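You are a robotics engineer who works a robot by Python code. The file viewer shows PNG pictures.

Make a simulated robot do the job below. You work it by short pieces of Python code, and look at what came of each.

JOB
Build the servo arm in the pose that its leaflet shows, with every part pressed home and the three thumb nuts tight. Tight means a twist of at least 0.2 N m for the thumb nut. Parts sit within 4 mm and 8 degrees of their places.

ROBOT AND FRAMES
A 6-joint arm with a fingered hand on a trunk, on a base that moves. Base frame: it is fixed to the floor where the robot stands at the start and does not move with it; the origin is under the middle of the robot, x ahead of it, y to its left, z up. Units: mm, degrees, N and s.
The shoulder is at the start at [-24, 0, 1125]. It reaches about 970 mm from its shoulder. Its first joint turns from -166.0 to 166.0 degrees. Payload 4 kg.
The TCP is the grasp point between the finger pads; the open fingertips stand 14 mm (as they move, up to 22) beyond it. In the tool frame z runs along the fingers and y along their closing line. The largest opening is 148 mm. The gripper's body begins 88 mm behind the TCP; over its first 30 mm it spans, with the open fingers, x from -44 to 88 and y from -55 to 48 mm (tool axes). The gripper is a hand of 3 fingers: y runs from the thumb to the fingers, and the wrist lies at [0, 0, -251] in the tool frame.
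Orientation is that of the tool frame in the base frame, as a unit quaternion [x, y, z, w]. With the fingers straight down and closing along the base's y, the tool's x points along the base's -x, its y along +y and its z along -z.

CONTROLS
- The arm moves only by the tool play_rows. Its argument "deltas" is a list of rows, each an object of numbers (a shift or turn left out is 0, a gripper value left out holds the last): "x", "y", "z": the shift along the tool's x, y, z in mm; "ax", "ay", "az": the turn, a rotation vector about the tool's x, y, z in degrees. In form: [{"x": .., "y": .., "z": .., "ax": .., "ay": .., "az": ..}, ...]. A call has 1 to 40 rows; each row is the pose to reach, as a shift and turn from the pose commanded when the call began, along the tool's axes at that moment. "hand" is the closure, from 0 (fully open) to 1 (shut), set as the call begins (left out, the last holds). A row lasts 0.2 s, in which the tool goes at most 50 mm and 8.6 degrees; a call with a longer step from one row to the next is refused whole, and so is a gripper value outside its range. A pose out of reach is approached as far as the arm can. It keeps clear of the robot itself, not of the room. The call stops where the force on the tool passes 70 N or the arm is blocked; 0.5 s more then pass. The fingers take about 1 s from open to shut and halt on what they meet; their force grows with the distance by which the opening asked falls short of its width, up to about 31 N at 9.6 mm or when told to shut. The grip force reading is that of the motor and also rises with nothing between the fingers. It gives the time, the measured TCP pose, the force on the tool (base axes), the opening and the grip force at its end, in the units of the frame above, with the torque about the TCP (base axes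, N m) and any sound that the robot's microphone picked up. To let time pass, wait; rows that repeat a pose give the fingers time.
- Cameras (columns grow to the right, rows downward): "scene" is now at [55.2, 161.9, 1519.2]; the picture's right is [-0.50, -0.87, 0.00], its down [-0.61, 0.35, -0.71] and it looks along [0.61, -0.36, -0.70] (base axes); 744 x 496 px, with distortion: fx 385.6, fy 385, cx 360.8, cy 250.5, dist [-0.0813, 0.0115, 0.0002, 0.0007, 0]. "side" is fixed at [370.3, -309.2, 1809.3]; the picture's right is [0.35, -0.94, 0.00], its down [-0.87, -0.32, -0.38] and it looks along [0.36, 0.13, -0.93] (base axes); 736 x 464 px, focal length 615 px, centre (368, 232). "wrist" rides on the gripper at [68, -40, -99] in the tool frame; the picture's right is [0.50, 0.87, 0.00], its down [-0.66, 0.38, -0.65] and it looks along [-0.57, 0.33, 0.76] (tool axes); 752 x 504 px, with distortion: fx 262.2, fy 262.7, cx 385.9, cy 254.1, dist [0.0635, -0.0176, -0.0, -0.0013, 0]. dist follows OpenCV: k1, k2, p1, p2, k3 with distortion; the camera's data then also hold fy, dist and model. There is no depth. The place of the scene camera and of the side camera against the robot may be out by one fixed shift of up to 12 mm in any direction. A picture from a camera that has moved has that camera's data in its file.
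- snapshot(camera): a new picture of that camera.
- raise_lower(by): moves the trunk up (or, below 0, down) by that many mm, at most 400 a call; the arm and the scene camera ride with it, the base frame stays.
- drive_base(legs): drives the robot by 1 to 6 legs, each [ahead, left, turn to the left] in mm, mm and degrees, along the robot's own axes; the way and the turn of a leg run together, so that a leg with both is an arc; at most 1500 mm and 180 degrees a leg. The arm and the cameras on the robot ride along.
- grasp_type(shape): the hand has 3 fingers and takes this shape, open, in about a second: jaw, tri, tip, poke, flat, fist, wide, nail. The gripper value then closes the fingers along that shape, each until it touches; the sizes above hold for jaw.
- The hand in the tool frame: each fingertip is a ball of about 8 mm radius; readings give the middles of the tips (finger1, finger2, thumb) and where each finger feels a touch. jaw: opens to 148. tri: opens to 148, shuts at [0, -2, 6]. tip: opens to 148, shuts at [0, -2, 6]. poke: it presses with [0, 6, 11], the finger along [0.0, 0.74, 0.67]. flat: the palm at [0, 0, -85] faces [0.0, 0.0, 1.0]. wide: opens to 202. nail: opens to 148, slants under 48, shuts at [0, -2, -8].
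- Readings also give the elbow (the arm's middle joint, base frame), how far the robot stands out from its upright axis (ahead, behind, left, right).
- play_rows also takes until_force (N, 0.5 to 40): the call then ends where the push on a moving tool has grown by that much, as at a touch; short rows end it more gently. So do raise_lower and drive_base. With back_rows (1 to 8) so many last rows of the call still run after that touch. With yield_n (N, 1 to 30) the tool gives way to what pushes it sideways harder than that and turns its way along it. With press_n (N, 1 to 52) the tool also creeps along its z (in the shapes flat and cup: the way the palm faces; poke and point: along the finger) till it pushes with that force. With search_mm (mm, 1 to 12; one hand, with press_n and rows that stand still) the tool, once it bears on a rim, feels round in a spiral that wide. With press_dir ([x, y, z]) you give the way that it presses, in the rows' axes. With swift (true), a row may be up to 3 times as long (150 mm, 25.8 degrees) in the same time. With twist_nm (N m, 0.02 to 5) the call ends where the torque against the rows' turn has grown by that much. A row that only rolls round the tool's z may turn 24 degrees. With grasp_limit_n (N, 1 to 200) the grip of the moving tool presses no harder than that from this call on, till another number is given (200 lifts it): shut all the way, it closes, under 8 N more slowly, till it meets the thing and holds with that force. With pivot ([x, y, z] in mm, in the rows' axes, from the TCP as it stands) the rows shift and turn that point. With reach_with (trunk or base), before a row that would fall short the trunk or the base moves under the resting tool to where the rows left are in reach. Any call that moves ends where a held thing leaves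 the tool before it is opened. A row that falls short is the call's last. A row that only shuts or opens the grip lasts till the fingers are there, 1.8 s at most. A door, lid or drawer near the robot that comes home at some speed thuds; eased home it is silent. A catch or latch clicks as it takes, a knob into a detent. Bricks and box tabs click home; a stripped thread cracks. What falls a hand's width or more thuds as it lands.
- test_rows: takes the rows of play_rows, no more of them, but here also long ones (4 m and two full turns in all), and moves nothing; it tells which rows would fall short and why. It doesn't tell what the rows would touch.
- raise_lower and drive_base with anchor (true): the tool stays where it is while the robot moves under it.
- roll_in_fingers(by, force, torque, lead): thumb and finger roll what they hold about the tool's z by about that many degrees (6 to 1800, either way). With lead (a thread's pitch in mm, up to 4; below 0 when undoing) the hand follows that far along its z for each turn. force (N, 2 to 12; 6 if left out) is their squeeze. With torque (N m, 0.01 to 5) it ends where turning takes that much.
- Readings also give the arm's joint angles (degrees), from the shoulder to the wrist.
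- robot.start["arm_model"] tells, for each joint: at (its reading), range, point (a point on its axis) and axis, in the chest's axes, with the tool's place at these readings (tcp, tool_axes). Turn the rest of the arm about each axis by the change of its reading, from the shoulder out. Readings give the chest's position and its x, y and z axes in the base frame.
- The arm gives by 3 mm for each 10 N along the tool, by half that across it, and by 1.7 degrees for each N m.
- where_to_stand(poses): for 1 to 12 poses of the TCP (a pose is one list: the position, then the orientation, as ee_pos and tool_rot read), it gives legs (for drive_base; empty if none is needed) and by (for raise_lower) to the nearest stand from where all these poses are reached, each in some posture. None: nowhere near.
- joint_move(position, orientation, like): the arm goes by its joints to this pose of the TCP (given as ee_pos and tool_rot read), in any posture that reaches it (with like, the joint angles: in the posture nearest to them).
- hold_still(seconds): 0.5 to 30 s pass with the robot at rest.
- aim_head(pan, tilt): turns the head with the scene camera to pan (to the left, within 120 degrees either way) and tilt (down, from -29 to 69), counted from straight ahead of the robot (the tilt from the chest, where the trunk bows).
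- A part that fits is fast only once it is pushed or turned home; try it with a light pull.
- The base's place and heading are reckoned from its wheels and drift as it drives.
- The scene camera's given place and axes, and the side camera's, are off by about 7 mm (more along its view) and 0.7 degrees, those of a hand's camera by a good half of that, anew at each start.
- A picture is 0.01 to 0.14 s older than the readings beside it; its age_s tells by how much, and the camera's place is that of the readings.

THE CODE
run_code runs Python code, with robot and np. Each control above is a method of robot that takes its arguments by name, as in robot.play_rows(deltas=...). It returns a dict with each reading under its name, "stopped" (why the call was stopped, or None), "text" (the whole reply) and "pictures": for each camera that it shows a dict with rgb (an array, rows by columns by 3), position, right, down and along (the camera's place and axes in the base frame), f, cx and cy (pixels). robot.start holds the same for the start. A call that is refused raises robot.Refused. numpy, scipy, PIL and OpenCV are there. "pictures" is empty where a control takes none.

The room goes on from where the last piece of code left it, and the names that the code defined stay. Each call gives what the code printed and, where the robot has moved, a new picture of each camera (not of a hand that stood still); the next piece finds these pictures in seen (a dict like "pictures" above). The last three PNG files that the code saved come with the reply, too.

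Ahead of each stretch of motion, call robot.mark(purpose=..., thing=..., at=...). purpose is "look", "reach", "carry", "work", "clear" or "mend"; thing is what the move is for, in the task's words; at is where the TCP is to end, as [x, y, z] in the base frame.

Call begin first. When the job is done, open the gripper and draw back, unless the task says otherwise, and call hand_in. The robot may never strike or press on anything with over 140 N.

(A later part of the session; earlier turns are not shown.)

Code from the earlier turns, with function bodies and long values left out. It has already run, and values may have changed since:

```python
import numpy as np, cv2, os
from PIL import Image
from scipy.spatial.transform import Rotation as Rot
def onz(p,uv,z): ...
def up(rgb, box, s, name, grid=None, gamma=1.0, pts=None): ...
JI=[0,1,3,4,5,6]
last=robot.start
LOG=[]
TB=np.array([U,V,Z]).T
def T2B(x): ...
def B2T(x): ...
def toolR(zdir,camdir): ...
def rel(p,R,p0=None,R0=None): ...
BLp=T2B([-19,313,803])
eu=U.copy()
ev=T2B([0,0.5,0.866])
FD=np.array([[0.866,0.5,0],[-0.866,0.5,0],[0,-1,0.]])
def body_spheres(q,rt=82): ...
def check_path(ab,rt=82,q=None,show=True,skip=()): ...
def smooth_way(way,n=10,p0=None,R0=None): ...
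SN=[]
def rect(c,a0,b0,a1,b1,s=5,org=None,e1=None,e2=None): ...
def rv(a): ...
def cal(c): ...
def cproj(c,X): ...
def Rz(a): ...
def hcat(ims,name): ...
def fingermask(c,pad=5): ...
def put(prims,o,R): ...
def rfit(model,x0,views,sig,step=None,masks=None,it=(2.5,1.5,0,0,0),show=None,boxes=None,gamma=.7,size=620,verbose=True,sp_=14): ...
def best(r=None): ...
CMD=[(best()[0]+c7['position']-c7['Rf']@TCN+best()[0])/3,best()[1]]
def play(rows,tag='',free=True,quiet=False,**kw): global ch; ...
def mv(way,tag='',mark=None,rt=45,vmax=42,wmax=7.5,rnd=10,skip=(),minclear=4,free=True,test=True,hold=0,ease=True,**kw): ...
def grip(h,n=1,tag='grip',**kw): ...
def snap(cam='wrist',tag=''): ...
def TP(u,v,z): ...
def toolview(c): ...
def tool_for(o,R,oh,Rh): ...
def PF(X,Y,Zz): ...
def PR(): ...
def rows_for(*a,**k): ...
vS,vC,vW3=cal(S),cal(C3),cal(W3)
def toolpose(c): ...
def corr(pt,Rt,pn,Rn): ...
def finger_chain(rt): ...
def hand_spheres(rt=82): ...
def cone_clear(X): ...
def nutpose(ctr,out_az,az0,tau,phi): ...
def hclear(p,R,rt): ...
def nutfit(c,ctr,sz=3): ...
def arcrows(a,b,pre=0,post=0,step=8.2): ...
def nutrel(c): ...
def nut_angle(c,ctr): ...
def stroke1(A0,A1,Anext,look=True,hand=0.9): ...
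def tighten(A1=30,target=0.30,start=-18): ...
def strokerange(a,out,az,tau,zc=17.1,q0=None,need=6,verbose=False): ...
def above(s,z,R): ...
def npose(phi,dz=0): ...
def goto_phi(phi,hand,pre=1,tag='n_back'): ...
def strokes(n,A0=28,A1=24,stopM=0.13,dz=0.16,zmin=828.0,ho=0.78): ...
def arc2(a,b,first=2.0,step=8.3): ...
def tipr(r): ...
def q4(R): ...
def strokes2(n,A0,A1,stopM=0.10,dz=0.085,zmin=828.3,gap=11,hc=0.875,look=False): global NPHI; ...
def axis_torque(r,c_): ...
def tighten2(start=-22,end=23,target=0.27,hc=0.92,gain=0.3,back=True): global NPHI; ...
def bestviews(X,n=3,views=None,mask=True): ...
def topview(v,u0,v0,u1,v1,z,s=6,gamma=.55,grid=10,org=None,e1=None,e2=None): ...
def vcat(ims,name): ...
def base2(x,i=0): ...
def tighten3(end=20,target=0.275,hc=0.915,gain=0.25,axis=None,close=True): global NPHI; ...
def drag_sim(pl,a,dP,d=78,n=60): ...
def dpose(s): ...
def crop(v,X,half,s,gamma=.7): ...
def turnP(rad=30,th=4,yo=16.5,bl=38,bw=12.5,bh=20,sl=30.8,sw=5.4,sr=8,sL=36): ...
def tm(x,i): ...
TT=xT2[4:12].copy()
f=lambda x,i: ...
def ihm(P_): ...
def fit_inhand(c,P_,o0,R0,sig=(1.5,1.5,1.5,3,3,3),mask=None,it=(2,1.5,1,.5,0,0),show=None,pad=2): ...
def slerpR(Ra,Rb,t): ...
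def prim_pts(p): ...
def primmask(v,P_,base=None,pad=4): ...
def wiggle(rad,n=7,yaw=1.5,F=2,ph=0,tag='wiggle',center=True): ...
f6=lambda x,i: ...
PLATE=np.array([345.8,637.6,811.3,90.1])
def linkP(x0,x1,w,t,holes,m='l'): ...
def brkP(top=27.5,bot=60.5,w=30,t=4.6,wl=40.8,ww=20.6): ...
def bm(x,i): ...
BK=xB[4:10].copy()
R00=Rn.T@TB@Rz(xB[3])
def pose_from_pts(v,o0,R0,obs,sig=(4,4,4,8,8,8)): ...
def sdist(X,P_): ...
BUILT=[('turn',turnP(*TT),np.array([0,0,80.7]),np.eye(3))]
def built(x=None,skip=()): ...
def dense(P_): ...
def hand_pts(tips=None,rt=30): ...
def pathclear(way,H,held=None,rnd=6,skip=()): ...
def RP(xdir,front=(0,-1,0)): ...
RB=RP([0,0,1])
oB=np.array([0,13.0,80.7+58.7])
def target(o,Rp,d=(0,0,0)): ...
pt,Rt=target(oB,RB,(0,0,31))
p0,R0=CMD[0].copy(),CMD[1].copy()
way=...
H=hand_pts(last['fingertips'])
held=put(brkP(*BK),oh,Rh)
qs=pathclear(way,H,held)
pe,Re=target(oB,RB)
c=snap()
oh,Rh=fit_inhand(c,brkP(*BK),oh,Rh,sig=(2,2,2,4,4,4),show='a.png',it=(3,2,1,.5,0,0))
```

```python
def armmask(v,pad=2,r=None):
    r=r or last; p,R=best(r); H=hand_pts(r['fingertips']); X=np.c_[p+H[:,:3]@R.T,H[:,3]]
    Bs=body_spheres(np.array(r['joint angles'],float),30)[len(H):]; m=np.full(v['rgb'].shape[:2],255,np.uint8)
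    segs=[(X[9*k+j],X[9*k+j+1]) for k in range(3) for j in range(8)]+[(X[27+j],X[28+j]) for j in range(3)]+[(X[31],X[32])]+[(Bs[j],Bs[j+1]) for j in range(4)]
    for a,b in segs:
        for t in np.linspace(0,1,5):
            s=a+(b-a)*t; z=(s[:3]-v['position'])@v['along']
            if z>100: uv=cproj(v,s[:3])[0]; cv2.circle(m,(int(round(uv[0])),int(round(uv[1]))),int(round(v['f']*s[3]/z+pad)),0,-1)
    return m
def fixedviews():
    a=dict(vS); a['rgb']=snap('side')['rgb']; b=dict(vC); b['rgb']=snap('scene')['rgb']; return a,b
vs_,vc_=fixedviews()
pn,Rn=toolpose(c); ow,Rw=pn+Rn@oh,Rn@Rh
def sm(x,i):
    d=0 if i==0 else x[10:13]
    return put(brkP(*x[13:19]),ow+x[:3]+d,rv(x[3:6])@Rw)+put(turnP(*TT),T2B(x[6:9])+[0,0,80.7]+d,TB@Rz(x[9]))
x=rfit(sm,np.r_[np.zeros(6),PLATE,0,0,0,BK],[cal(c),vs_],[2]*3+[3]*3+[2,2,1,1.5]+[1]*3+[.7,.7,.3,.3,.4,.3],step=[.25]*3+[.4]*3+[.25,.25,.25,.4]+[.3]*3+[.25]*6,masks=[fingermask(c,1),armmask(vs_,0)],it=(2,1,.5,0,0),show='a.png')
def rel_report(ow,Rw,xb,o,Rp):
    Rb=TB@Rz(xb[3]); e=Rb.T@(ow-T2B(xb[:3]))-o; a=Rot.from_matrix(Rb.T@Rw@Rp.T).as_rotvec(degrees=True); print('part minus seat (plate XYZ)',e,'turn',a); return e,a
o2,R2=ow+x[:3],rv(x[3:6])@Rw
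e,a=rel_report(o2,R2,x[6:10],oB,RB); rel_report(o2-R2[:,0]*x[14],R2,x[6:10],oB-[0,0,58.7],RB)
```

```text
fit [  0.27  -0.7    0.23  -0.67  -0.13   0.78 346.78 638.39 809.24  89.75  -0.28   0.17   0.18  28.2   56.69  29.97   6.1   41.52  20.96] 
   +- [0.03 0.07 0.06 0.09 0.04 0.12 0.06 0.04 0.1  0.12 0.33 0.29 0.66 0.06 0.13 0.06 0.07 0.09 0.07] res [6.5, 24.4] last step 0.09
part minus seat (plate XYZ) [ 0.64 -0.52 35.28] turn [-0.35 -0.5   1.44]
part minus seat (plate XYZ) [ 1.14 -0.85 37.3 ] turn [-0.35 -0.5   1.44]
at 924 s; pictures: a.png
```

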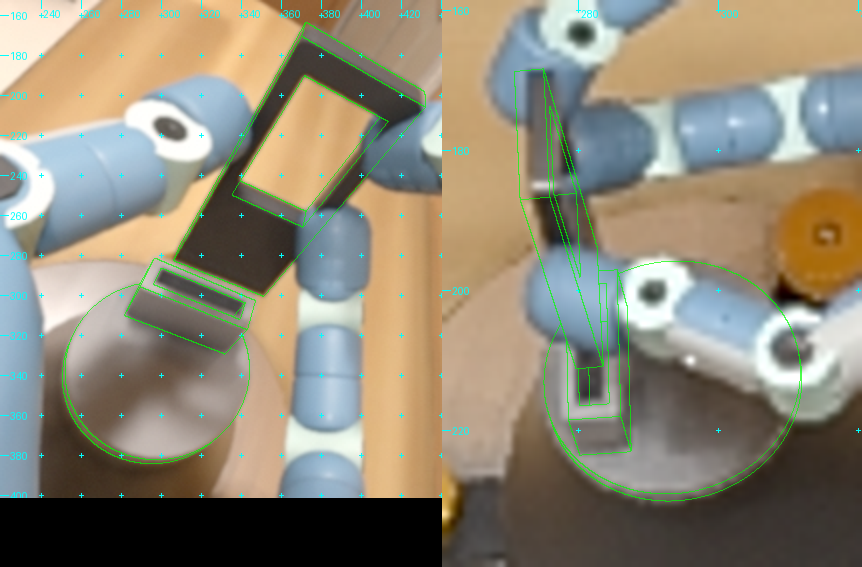

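```python
xs=x.copy(); cam0=cal(c)['position']
def scaled(s): return cam0+(o2-cam0)*s, xs[13:19]*s
ims=[]
for s in (1.0,0.978):
    o3,d3=scaled(s); P_=[o3+R2@np.array([d3[0],yy*d3[2]/2,-zz*d3[3]]) for yy in (-1,1) for zz in (0,1)]+[o3+R2@np.array([-d3[1],yy*d3[2]/2,-zz*d3[3]]) for yy in (1,) for zz in (0,1)]
    Tb=[T2B(xs[6:9])+TB@Rz(xs[9])@np.array([xx*TT[6]/2,16+yy*TT[7]/2,100.7]) for xx in (-1,) for yy in (-1,1)]
    ims.append(up(vs_['rgb'],(264,160,296,228),14,None,grid=4,gamma=.6,pts=cproj(vs_,np.array(P_+Tb)+xs[10:13])))
ims.append(up(vc_['rgb'],(300,160,332,228),14,None,grid=4,gamma=.6))
hcat(ims,'a.png')
```

```text
at 924 s; pictures: a.png
```

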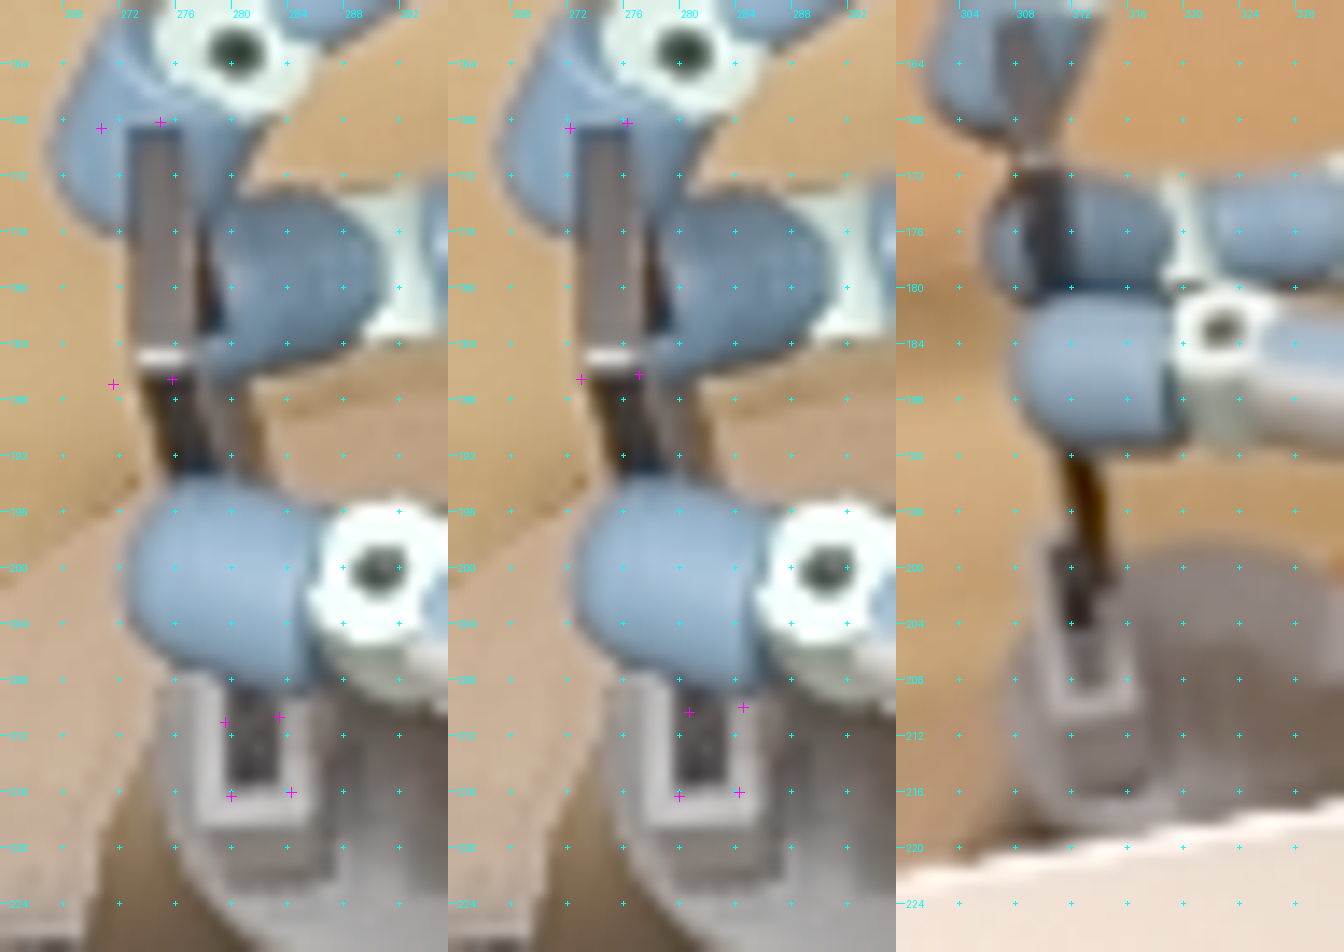

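```python
s=0.974; o3,BK=scaled(s); oh,Rh=Rn.T@(o3-pn),Rn.T@R2; oB=np.array([0,13.0,80.7+BK[1]]); xb=xs[6:10].copy()
e,a=rel_report(o3,R2,xb,oB,RB)
def goal(xb,o,Rp,d=(0,0,0)):
    Rb=TB@Rz(xb[3]); return tool_for(T2B(xb[:3])+Rb@(np.array(o)+d),Rb@Rp,oh,Rh)
pt,Rt=goal(xb,oB,RB,(0,0,20)); pc,Rc=corr(pt,Rt,pn,Rn); print(B2T(pc-CMD[0]))
rows=[rel(pc+[0,0,z],Rc,*CMD) for z in (11,6,3,1.5,0,-1.5,-3,-4.5,-6)]
r=play(rows,'brk_in',free=False,until_force=1.5); print(r['fingertips'])
c=snap(); up(c['rgb'],(270,230,400,350),8,'b.png',gamma=.7,grid=10)
```

```text
part minus seat (plate XYZ) [ 0.02 -3.03 40.82] turn [-0.35 -0.5   1.44]
[ -2.91  -0.07 -20.88]
[brk_in] t=926.0 T [335.32 643.53 963.68] dev [-0.42  0.48  8.45] F(T) [-0.2  1.3 -1.1] M(T) [-0.    0.02  0.03] open 31.7 grip 7.3 q [  4  66  58  79  94 -42]
   STOP: stopped in row 6: the force on the tool changed by as much as was asked; the commanded pose now lies on the row's line, as far along as the tool got
[[14.5, 11.0, 3.2], [-12.0, 11.9, 2.5], [-0.5, -24.3, 5.5]]
at 926 s; pictures: scene, wrist, side, b.png
```

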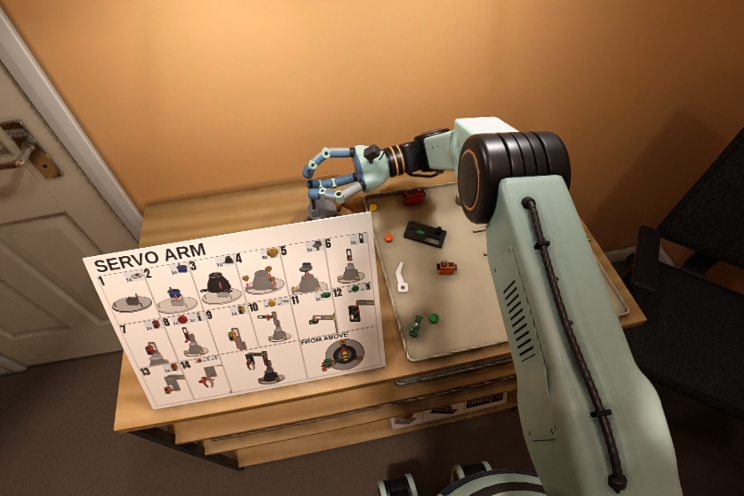

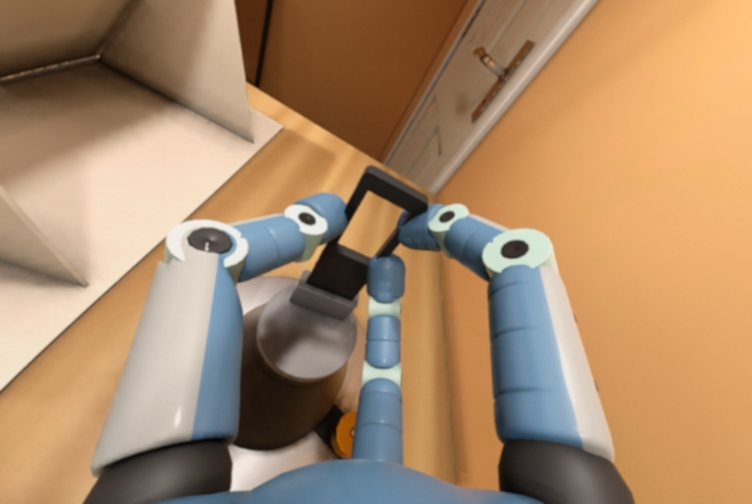

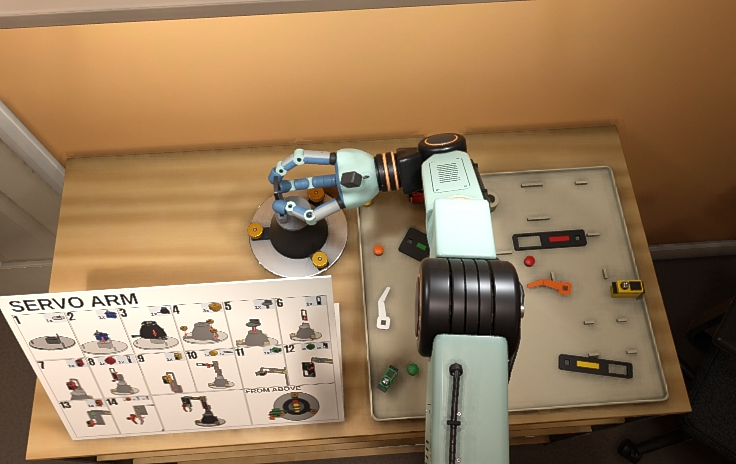

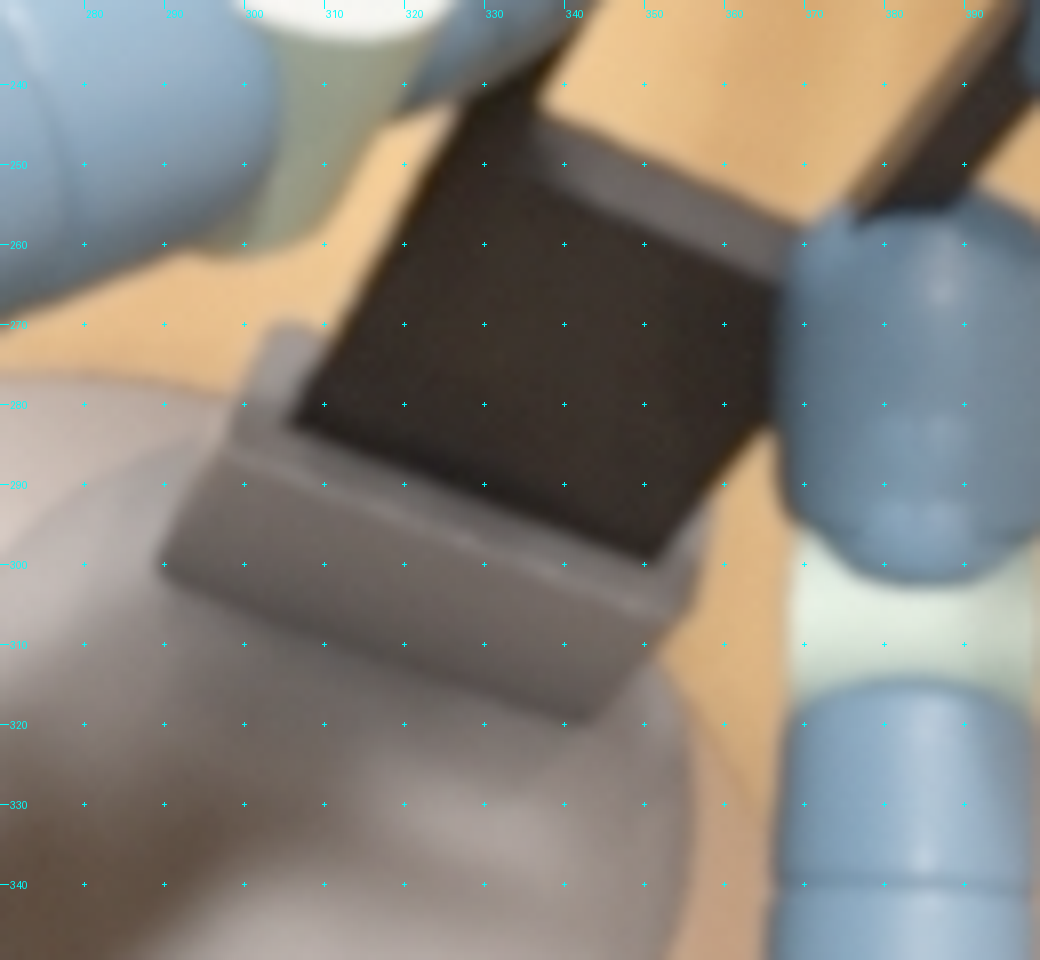

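```python
oh,Rh=fit_inhand(c,brkP(*BK),oh,Rh,sig=(2,2,.7,3,3,3),it=(2,1,.5,0,0))
v=cal(c); m=primmask(toolview(c),put(brkP(*BK),oh,Rh),fingermask(c,1),pad=2)
tfn=lambda x,i:put(turnP(*TT),T2B(x[:3])+[0,0,80.7],TB@Rz(x[3]))
xb=rfit(tfn,xb,[v],[2,2,1,1],masks=[m],it=(2,1,.5,0,0),show='a.png')
Rb=TB@Rz(xb[3]); zt=xb[2]+100.7
for nm,uv in (('footL',(305.7,282.6)),('footR',(351.3,300.2)),('blockL',(297.5,285.3)),('blockR',(353.5,308))): print(nm,Rb.T@(onz(v,uv,zt)-T2B(xb[:3])))
pn,Rn=toolpose(c); rel_report(pn+Rn@oh,Rn@Rh,xb,oB,RB); rel_report(pn+Rn@(oh-Rh[:,0]*BK[1]),Rn@Rh,xb,oB-[0,0,BK[1]],RB); print(TT)
```

```text
fit [ 3.28 -6.86  0.63  0.05  0.3  -1.06] 
   +- [0.05 0.02 0.09 0.13 0.07 0.03] res [4.9] last step 0.13
fit [346.69 638.42 809.45  89.83] 
   +- [0.08 0.07 0.19 0.26] res [5.7] last step 0.14
footL [-14.78  13.84 100.7 ]
footR [ 14.96  14.06 100.7 ]
blockL [-18.45  10.08 100.7 ]
blockR [ 17.47   9.34 100.7 ]
part minus seat (plate XYZ) [-1.44 -0.86 21.87] turn [ 0.   -1.04 -0.06]
part minus seat (plate XYZ) [-0.44 -0.86 21.88] turn [ 0.   -1.04 -0.06]
[29.9   4.2  15.98 37.17 11.91 20.04 30.52  6.82]
at 926 s; pictures: a.png
```

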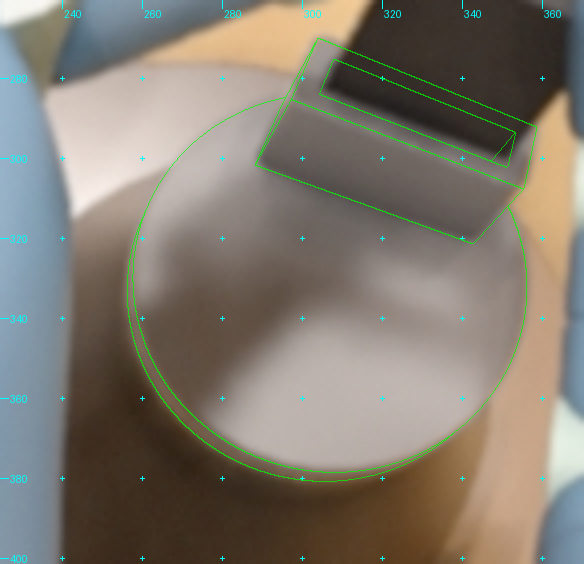

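```python
Rb=PR(); d=Rb@np.array([0,-.6,0])
rows=[rel(CMD[0]+d+[0,0,z],CMD[1],*CMD) for z in (0,-1,-2,-3.5,-5,-7,-9,-11,-13,-15,-17,-18.5,-20,-21,-22,-23,-24)]
r=play(rows,'brk_in2',free=False,until_force=2.5); print(r['fingertips'])
c=snap(); up(c['rgb'],(270,200,420,340),7,'b.png',gamma=.7,grid=10)
```

```text
[brk_in2] t=929.4 T [336.29 644.21 944.68] dev [0.32 0.87 4.83] F(T) [-0.8 -0.1  1.7] M(T) [-0.05  0.04 -0.02] open 30.2 grip 7.3 q [  4  69  56  79  93 -42]
   STOP: stopped in row 14: the force on the tool changed by as much as was asked; the commanded pose now lies on the row's line, as far along as the tool got
[[13.2, 12.2, 2.9], [-11.6, 12.4, 3.8], [-0.5, -24.3, 5.5]]
at 929 s; pictures: scene, wrist, side, b.png
```

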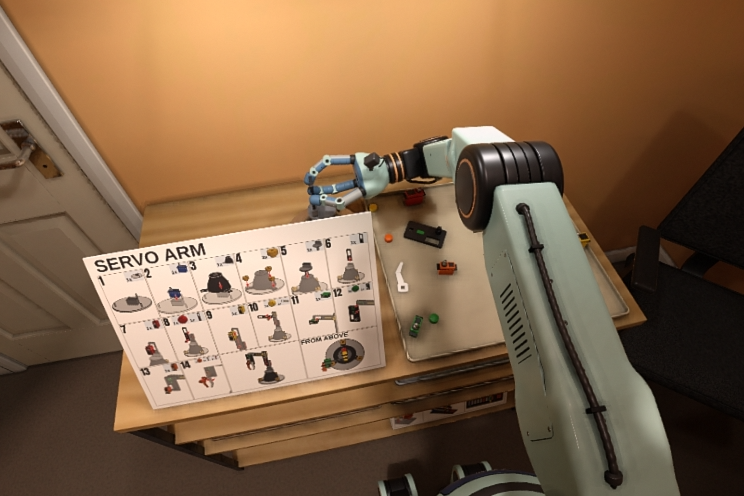

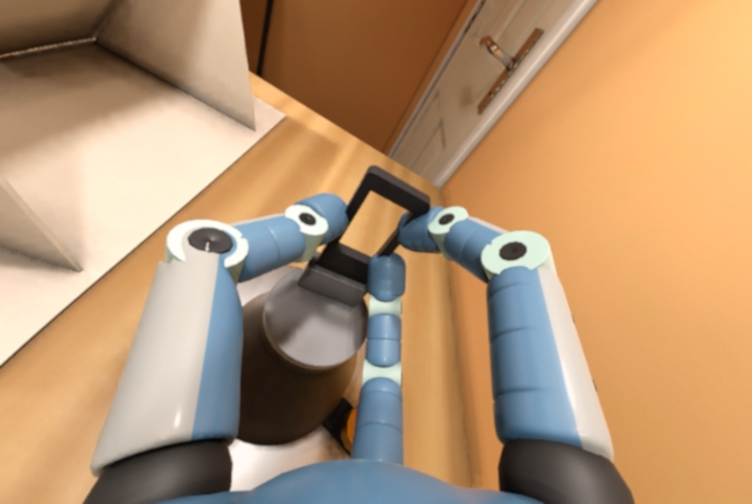

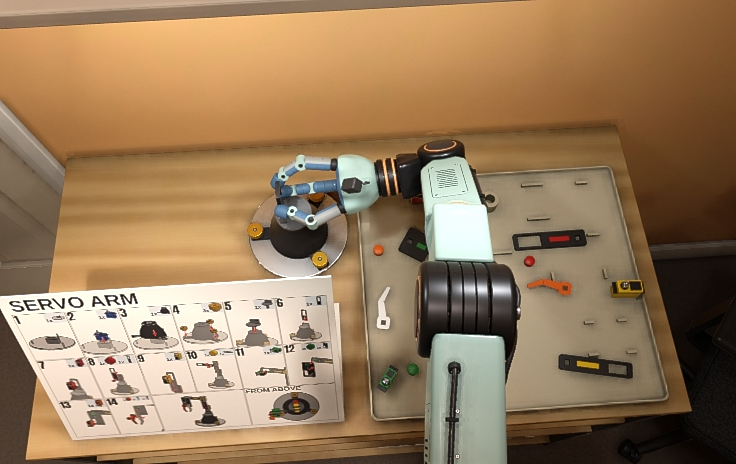

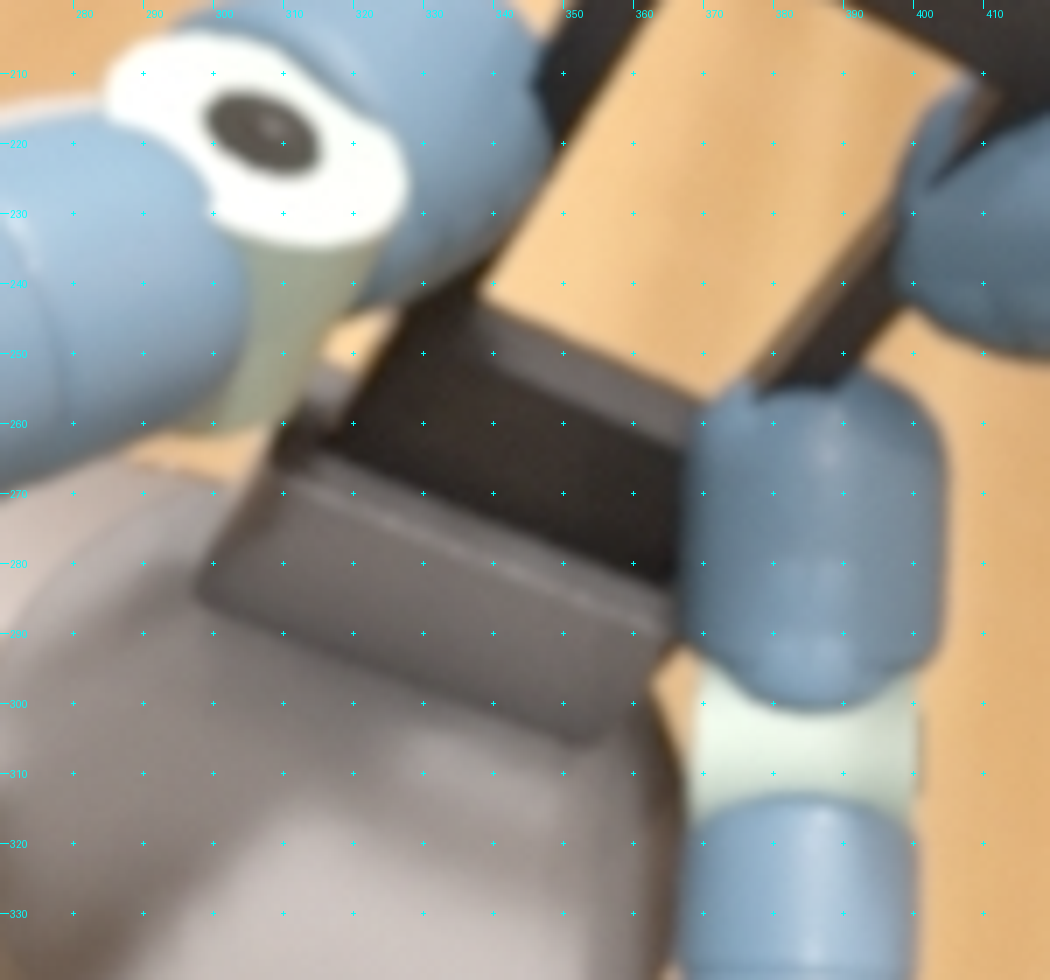

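```python
def press_steps(dirn,n=5,step=1.0,Fmax=6,tag='press'):
    dirn=np.array(dirn,float); p0=best()[0]
    for k in range(n):
        r=play([rel(CMD[0]+dirn*step,CMD[1],*CMD)],tag,free=False,quiet=True); F=np.array(r['wrist_force'])
        print('went %.1f F %.1f'%((best()[0]-p0)@dirn,-F@dirn),B2T(F).round(1),r.get('heard',''),r['stopped'] or '')
        if 'heard' in r or -F@dirn>Fmax or r['stopped']: break
    return r
robot.mark(purpose='work',thing='bracket',at=[float(x) for x in CMD[0]-[0,0,3]])
r=press_steps([0,0,-1],5,1.0,6); print(r['fingertips'],r.get('touch'))
c=snap(); up(c['rgb'],(270,150,450,340),5,'b.png',gamma=.7,grid=10)
```

```text
went 0.4 F 2.4 [0.1 1.2 2.4]  
went 1.9 F 4.3 [-0.8  1.2  4.3]  
went 1.7 F 4.1 [-0.3  2.2  4.1]  
went 2.5 F 5.4 [-0.6  1.4  5.4]  
went 3.4 F 5.9 [-0.9  1.1  5.9]  
[[13.2, 12.2, 2.9], [-10.0, 11.8, 3.2], [-0.5, -24.3, 5.5]] [[13.1, 8.5, 2.7], [-10.4, 9.4, 3.9], [-0.4, -20.3, 5.5]]
at 932 s; pictures: scene, wrist, side, b.png
```

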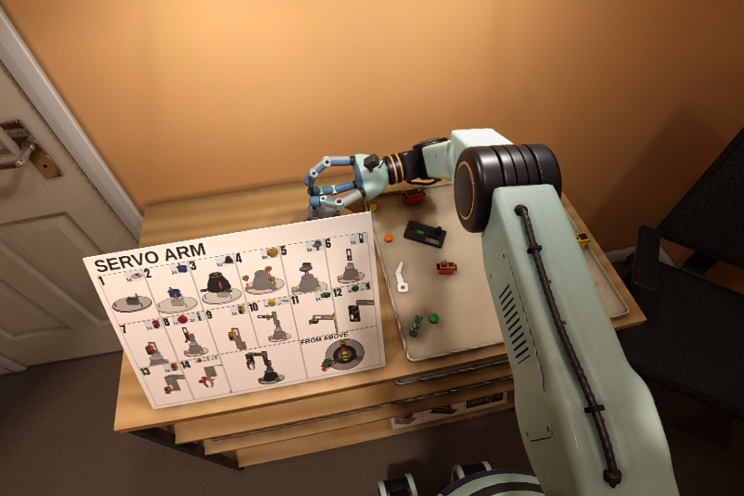

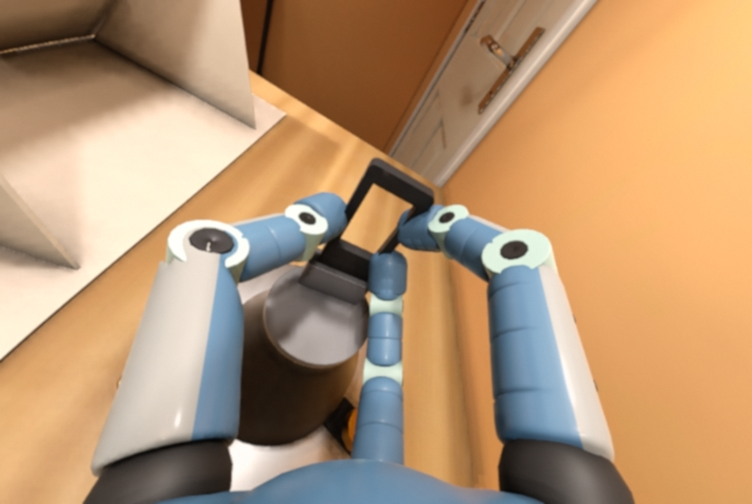

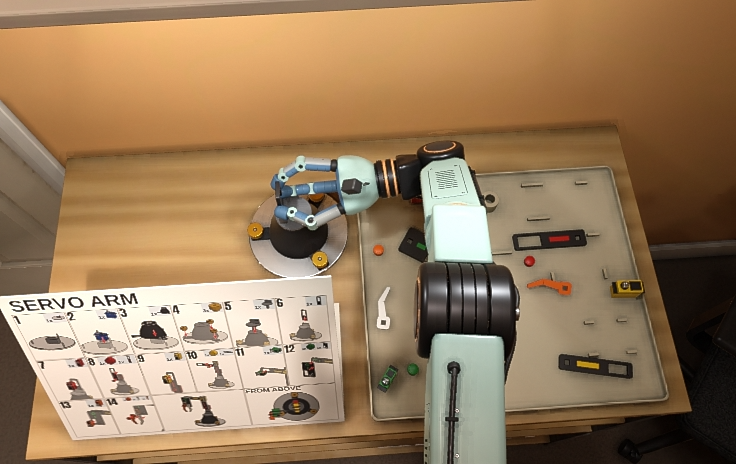

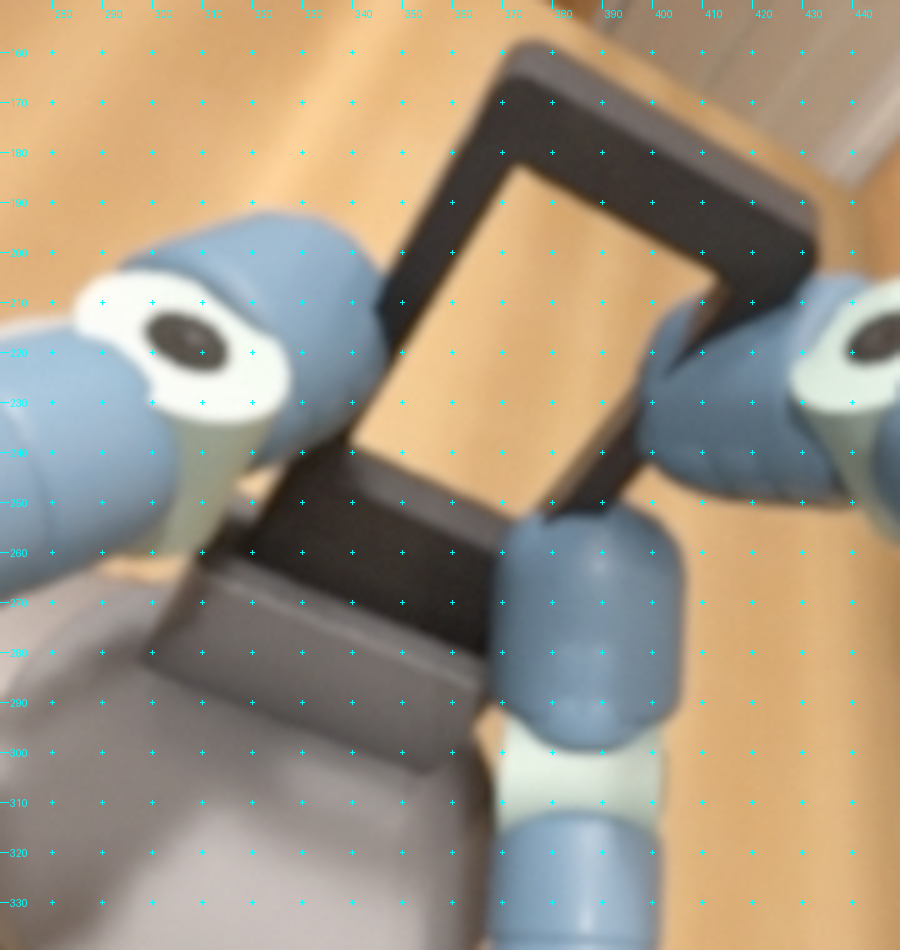

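```python
for i,r_ in enumerate(LOG):
    if 'heard' in r_: print(r_.get('tag'),r_['time_s'],r_['heard'],B2T(r_['ee_pos']).round(1),B2T(r_['wrist_force']).round(1),'prev',B2T(LOG[i-1]['ee_pos']).round(1),B2T(LOG[i-1]['wrist_force']).round(1),r_['stopped'])
v=cal(c)
def sm2(x,i):
    o=T2B(x[:3]); R=TB@Rz(x[3])
    return put(turnP(*TT),o+[0,0,80.7],R)+put(brkP(*BK),o+R@(oB+x[4:7]),R@rv(x[7:10])@RB)
x=rfit(sm2,np.r_[xb,np.zeros(6)],[v],[2,2,1,1,.3,.3,3,1,1,.5],masks=[fingermask(c,1)],it=(2,1,.5,0,0),show='a.png')
```

```text
blue9 62.0 snap [357.9 634.3 846.8] [ 0.3  0.3 -2.7] prev [358.  634.1 849.3] [ 0.  -0.9 -0.2] None
rel 65.3 pop [358.9 633.3 846.4] [ 0.5 -0.3  0. ] prev [358.  634.4 846.3] [ 2.7 -2.8 14. ] None
touch 97.6 snap [388.4 635.  862. ] [-0.5 -0.2  1.3] prev [387.  634.9 863.9] [-0.5 -0.2  0.8] stopped in row 3: the force on the tool changed by as much as was asked; the commanded pose now lies on the row's line, as far along as the tool got
wiggle 909.0 snap [345.8 637.1 898.8] [-0.3 -1.8  5.3] prev [345.1 637.7 896.9] [-1.1  0.2  0.8] None
fit [347.32 638.38 810.01  89.94  -0.39  -0.2    2.26   0.02  -0.24  -0.17] 
   +- [0.06 0.06 0.12 0.11 0.06 0.1  0.13 0.08 0.06 0.14] res [7.1] last step 0.12
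at 932 s; pictures: a.png
```

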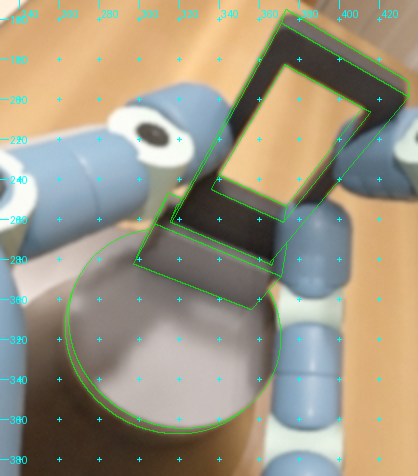

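```python
xb=x[:4].copy(); Rb=TB@Rz(xb[3]); ob=T2B(xb[:3]); topB=ob+Rb@(oB+[0,3,2.3+BK[0]]); print(B2T(topB))
Rt=toolR(Rb[:,1],Rb@np.array([-np.sin(np.radians(60)),0,np.cos(np.radians(60))])); print('finger1 dir',B2T(Rt@FD[0]))
rr=50; pt=topB+[0,0,8]-Rt@(FD[0]*rr+[0,0,6]); pn,Rn=toolpose(c); pc,Rc=corr(pt,Rt,pn,Rn)
pc=pc+(best()[0]-CMD[0])*np.array([0,0,1])   # the arm's sag under the present push goes away
BUILT.append(('brk',brkP(*BK),oB+[0,0,2.3],RB))
p0,R0=CMD[0]+[0,0,4.5],CMD[1].copy()
ab=[(p0,R0),(p0,R0)]+[(p0+(pc+[0,0,7]-p0)*t+[0,0,4*np.sin(np.pi*t)],slerpR(R0,Rc,t)) for t in (.1,.3,.5,.7,.9,1)]
H=hand_spheres(rr); print([round(float((sdist(p+H[:,:3]@R.T,built())-H[:,3]).min())) for p,R in ab])
robot.mark(purpose='reach',thing="bracket's top edge",at=[float(t) for t in pc])
r=play([rel(p,R,*CMD) for p,R in ab],'brk_top',hand=1-(rr-8)/74,grasp_limit_n=200); print(r['fingertips'],r.get('touch'))
c=snap(); vs_,vc_=fixedviews(); pn,Rn=toolpose(c)
x=rfit(sm2,x,[cal(c)],[2,2,1,1,.3,.3,3,1,1,.5],masks=[fingermask(c,1)],it=(2,1,.5,0,0),show='a.png')
Rb=TB@Rz(x[3]); ob=T2B(x[:3]); topB=ob+Rb@(oB+x[4:7]+[0,3,BK[0]]); print('tip over top',Rb.T@(pn+Rn@(FD[0]*rr+[0,0,6])-topB))
crop(vs_,topB,30,10).save('b.png')
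```

```text
[331.32 638.4  975.69]
finger1 dir [0. 0. 1.]
[-3, -3, 0, 5, 9, 8, 6, 5]
[brk_top] t=933.6 T [337.05 636.89 941.06] dev [-1.   -1.06  0.57] F(T) [ 0.8  0.2 -0.2] M(T) [0.02 0.02 0.  ] open 83.6 grip 0.0 q [  4  70  60  85  96 -78]
[[41.9, 25.6, 6.0], [-43.7, 24.8, 5.5], [0.3, -50.2, 6.2]] None
fit [347.08 638.9  809.88  90.23  -0.06  -0.05   3.24  -0.32   0.05  -1.  ] 
   +- [0.04 0.03 0.05 0.06 0.05 0.06 0.05 0.07 0.05 0.07] res [6.7] last step 0.08
tip over top [-1.4   0.06 14.83]
at 934 s; pictures: scene, wrist, side, a.png, b.png
```

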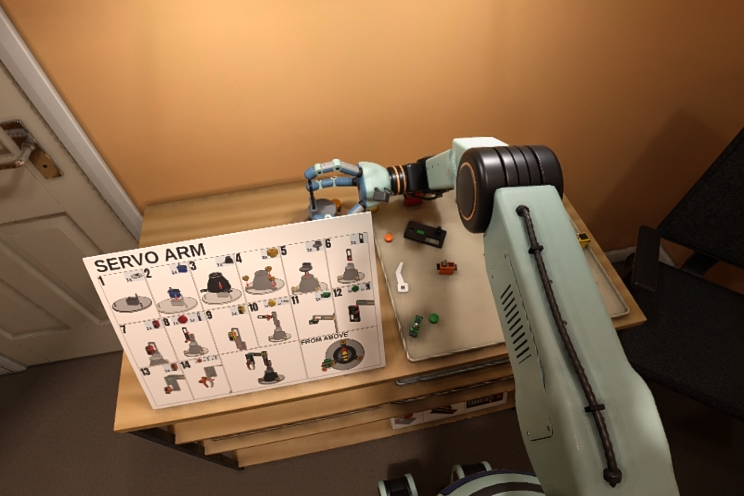

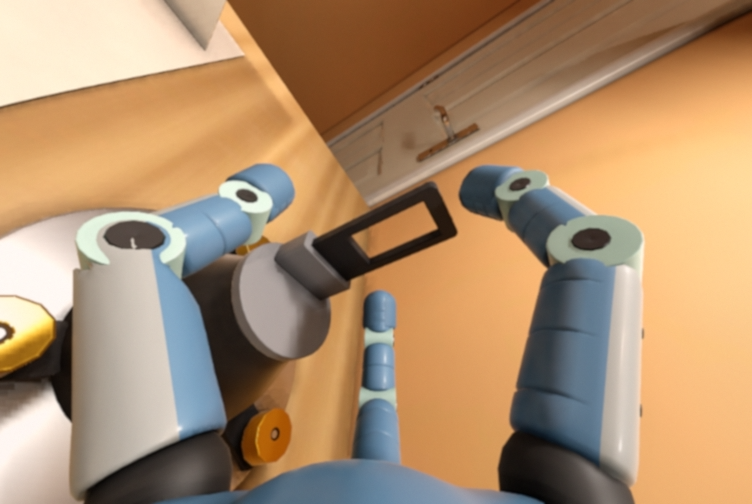

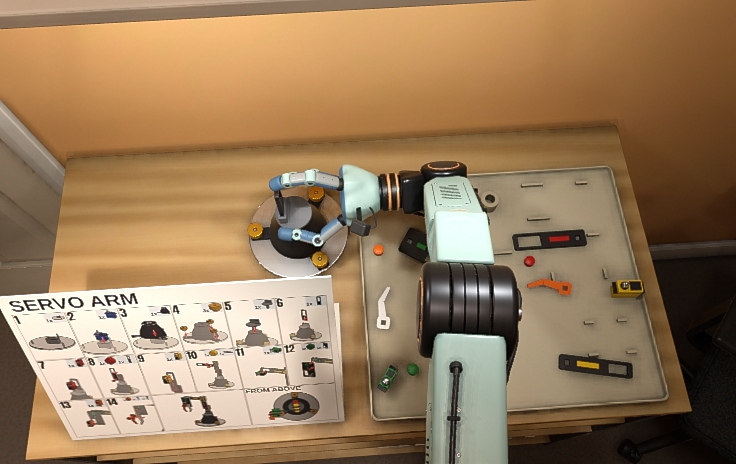

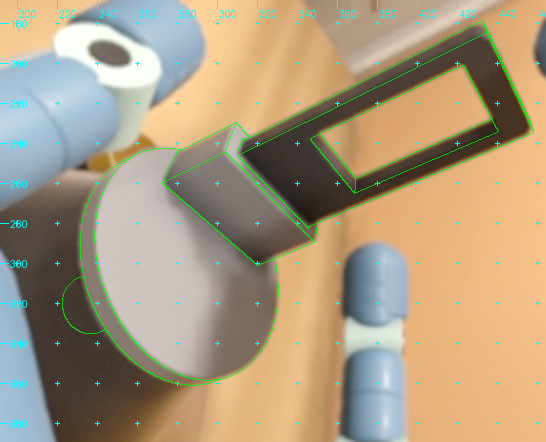

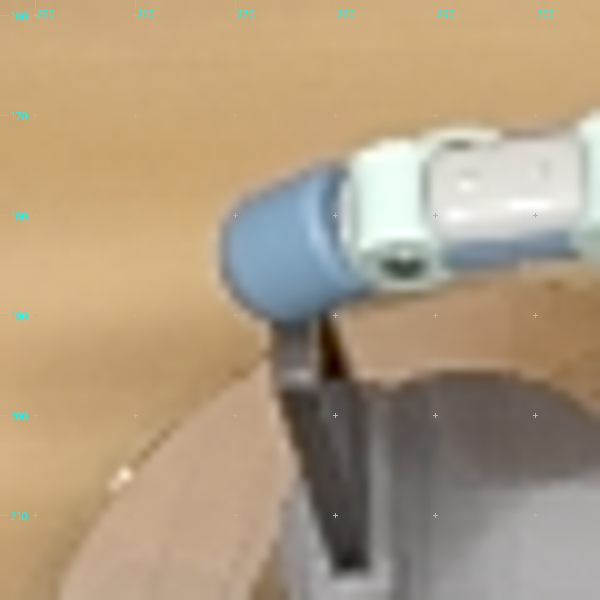

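```python
robot.mark(purpose='work',thing='bracket',at=[float(t) for t in CMD[0]-[0,0,12]])
d=Rb@np.array([1.0,0.3,0])
r=play([rel(CMD[0]+d+[0,0,-z],CMD[1],*CMD) for z in (3,6,8,9)],'brk_press',free=False,until_force=6)
if 'heard' not in r: r=press_steps([0,0,-1],6,1.5,10)
print(r['fingertips'],r.get('touch'))
c=snap(); x=rfit(sm2,x,[cal(c)],[2,2,1,1,.3,.3,3,1,1,.5],masks=[fingermask(c,1)],it=(2,1,.5,0,0),show='a.png')
```

```text
[brk_press] t=934.9 T [337.04 637.89 932.09] dev [-0.4  -0.75  0.43] F(T) [ 0.7 -0.3  1.2] M(T) [-0.02  0.02 -0.02] open 84.6 grip 0.0 q [  4  71  58  85  96 -78]
went 2.3 F 3.9 [-0.4  0.7  3.9]  
went 2.3 F 4.0 [-0.2  0.3  4. ]  
went 3.4 F 5.8 [-0.1  0.2  5.8]  
went 3.8 F 10.3 [-0.2  0.5 10.3]  
[[45.5, 27.5, 6.5], [-43.7, 24.8, 5.5], [0.3, -50.2, 6.2]] [[40.4, 24.4, 6.5], None, None]
fit [346.93 638.73 809.68  90.37  -0.23  -0.41   3.23  -0.13   0.07  -1.73] 
   +- [0.04 0.03 0.04 0.05 0.04 0.06 0.05 0.07 0.05 0.06] res [5.9] last step 0.05
at 938 s; pictures: scene, wrist, side, a.png
```

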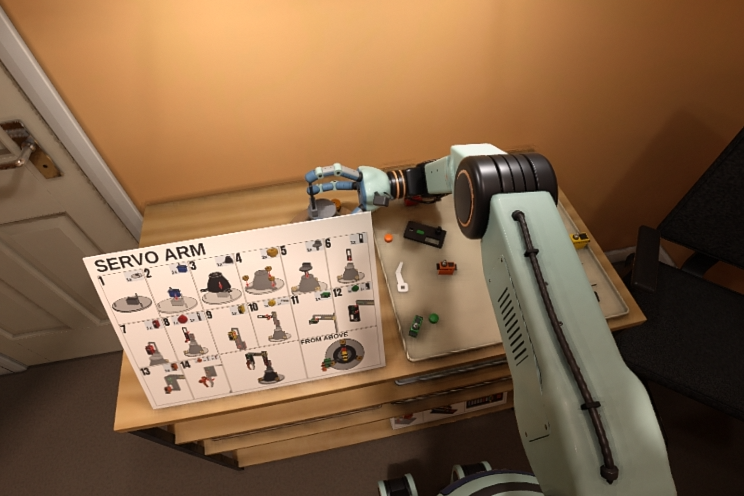

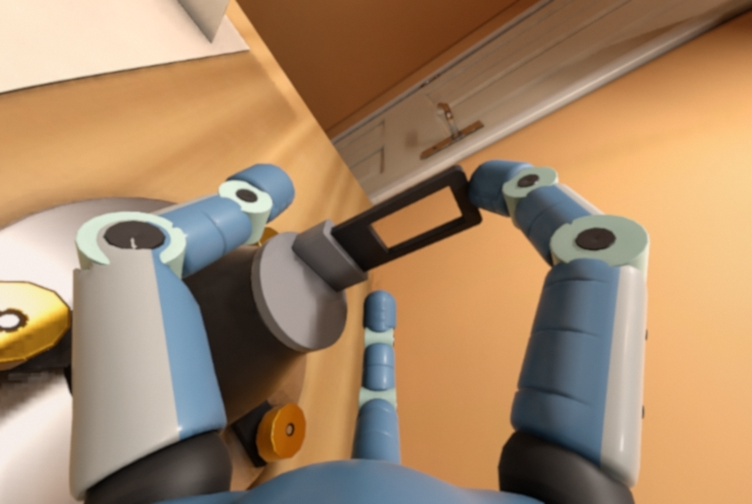

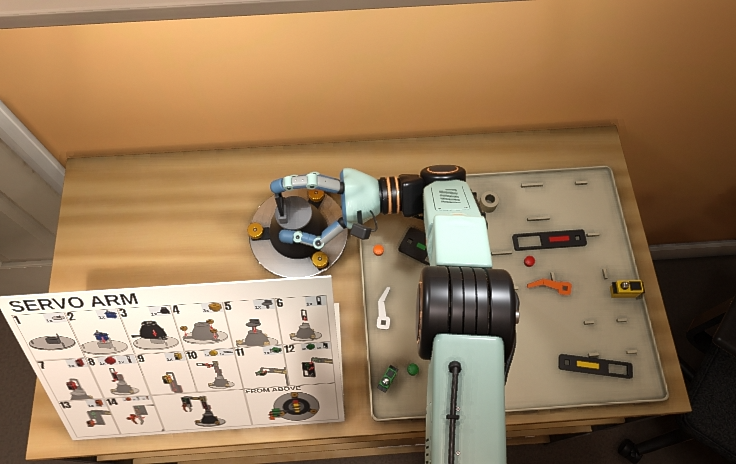

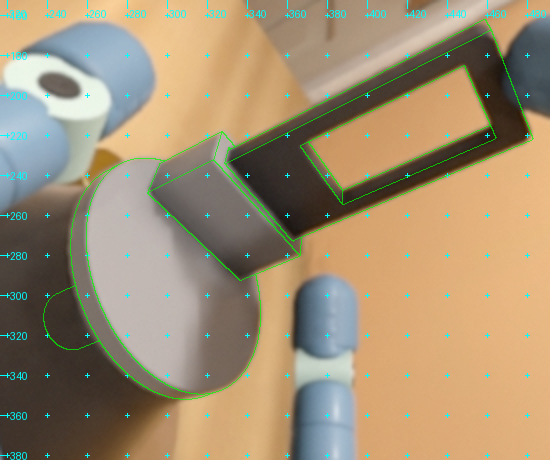

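```python
r=press_steps([0,0,-1],5,1.8,18); print(r['fingertips'],r.get('touch'))
rs=robot.snapshot(camera='wrist'); print(rs['text'])
c=snap(); x=rfit(sm2,x,[cal(c)],[2,2,1,1,.3,.3,3,1,1,.5],masks=[fingermask(c,1)],it=(2,1,.5,0,0),show='a.png')
```

```text
went -0.1 F 11.8 [ 0.2  0.5 11.8]  
went 1.4 F 15.1 [ 0.3  0.7 15.1]  
went 2.0 F 18.8 [ 0.7  0.5 18.8]  
[[46.6, 27.4, 6.8], [-43.7, 24.8, 5.5], [0.3, -50.2, 6.2]] [[43.1, 24.8, 6.5], None, None]
taken
fit [346.92 638.49 809.23  90.62  -0.21  -0.57   3.18   0.38  -0.05  -2.13] 
   +- [0.04 0.03 0.04 0.05 0.04 0.06 0.05 0.08 0.05 0.06] res [6.2] last step 0.09
at 940 s; pictures: scene, wrist, side, a.png
```

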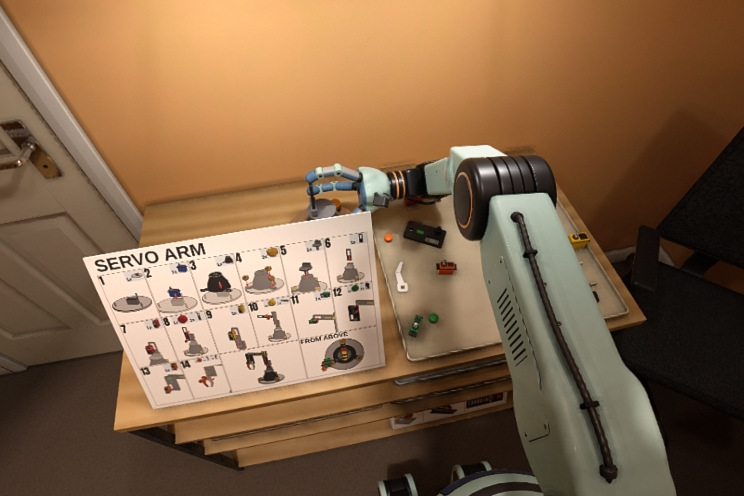

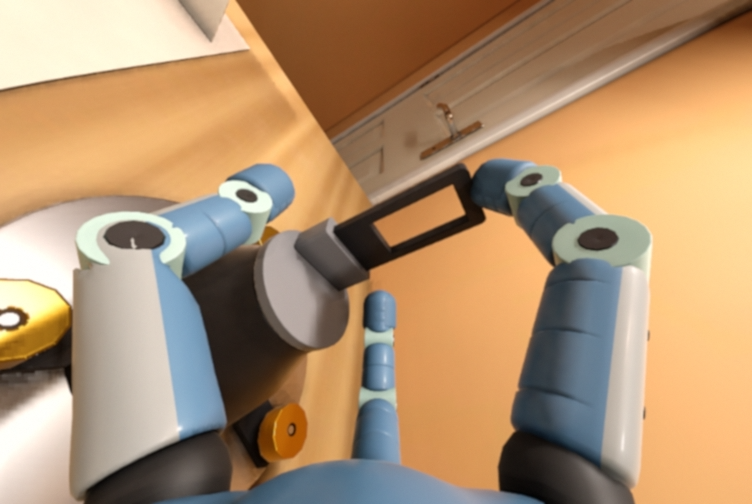

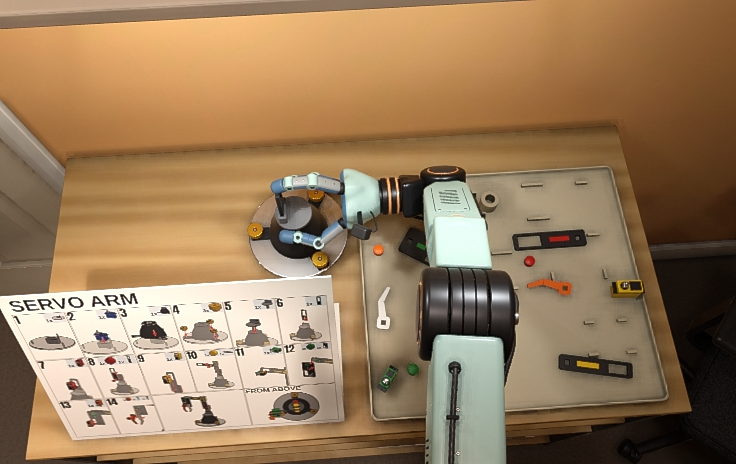

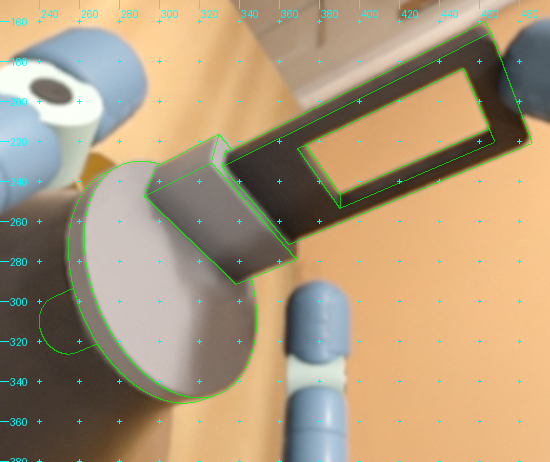

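```python
print(BLp,eu,ev,[ (s['id'],B2T(s['position']).round(0)) for s in SN[:8] if s['cam']=='wrist'])
ims=[]
for i in (0,2,4,6):
    a=rect(cal(SN[i]) if 'pf' in SN[i] else SN[i],-10,-10,430,315,2.2); ims.append(Image.fromarray(a))
hcat(ims[:2],'a.png'); hcat(ims[2:],'b.png')
```

```text
[275.77 149.26 803.  ] [ 0.42 -0.91  0.  ] [0.45 0.21 0.87] [(0, array([ 321.,  277., 1099.])), (2, array([326., 218., 987.])), (4, array([177., 215., 990.])), (6, array([ 35., 215., 988.]))]
at 940 s; pictures: a.png, b.png
```

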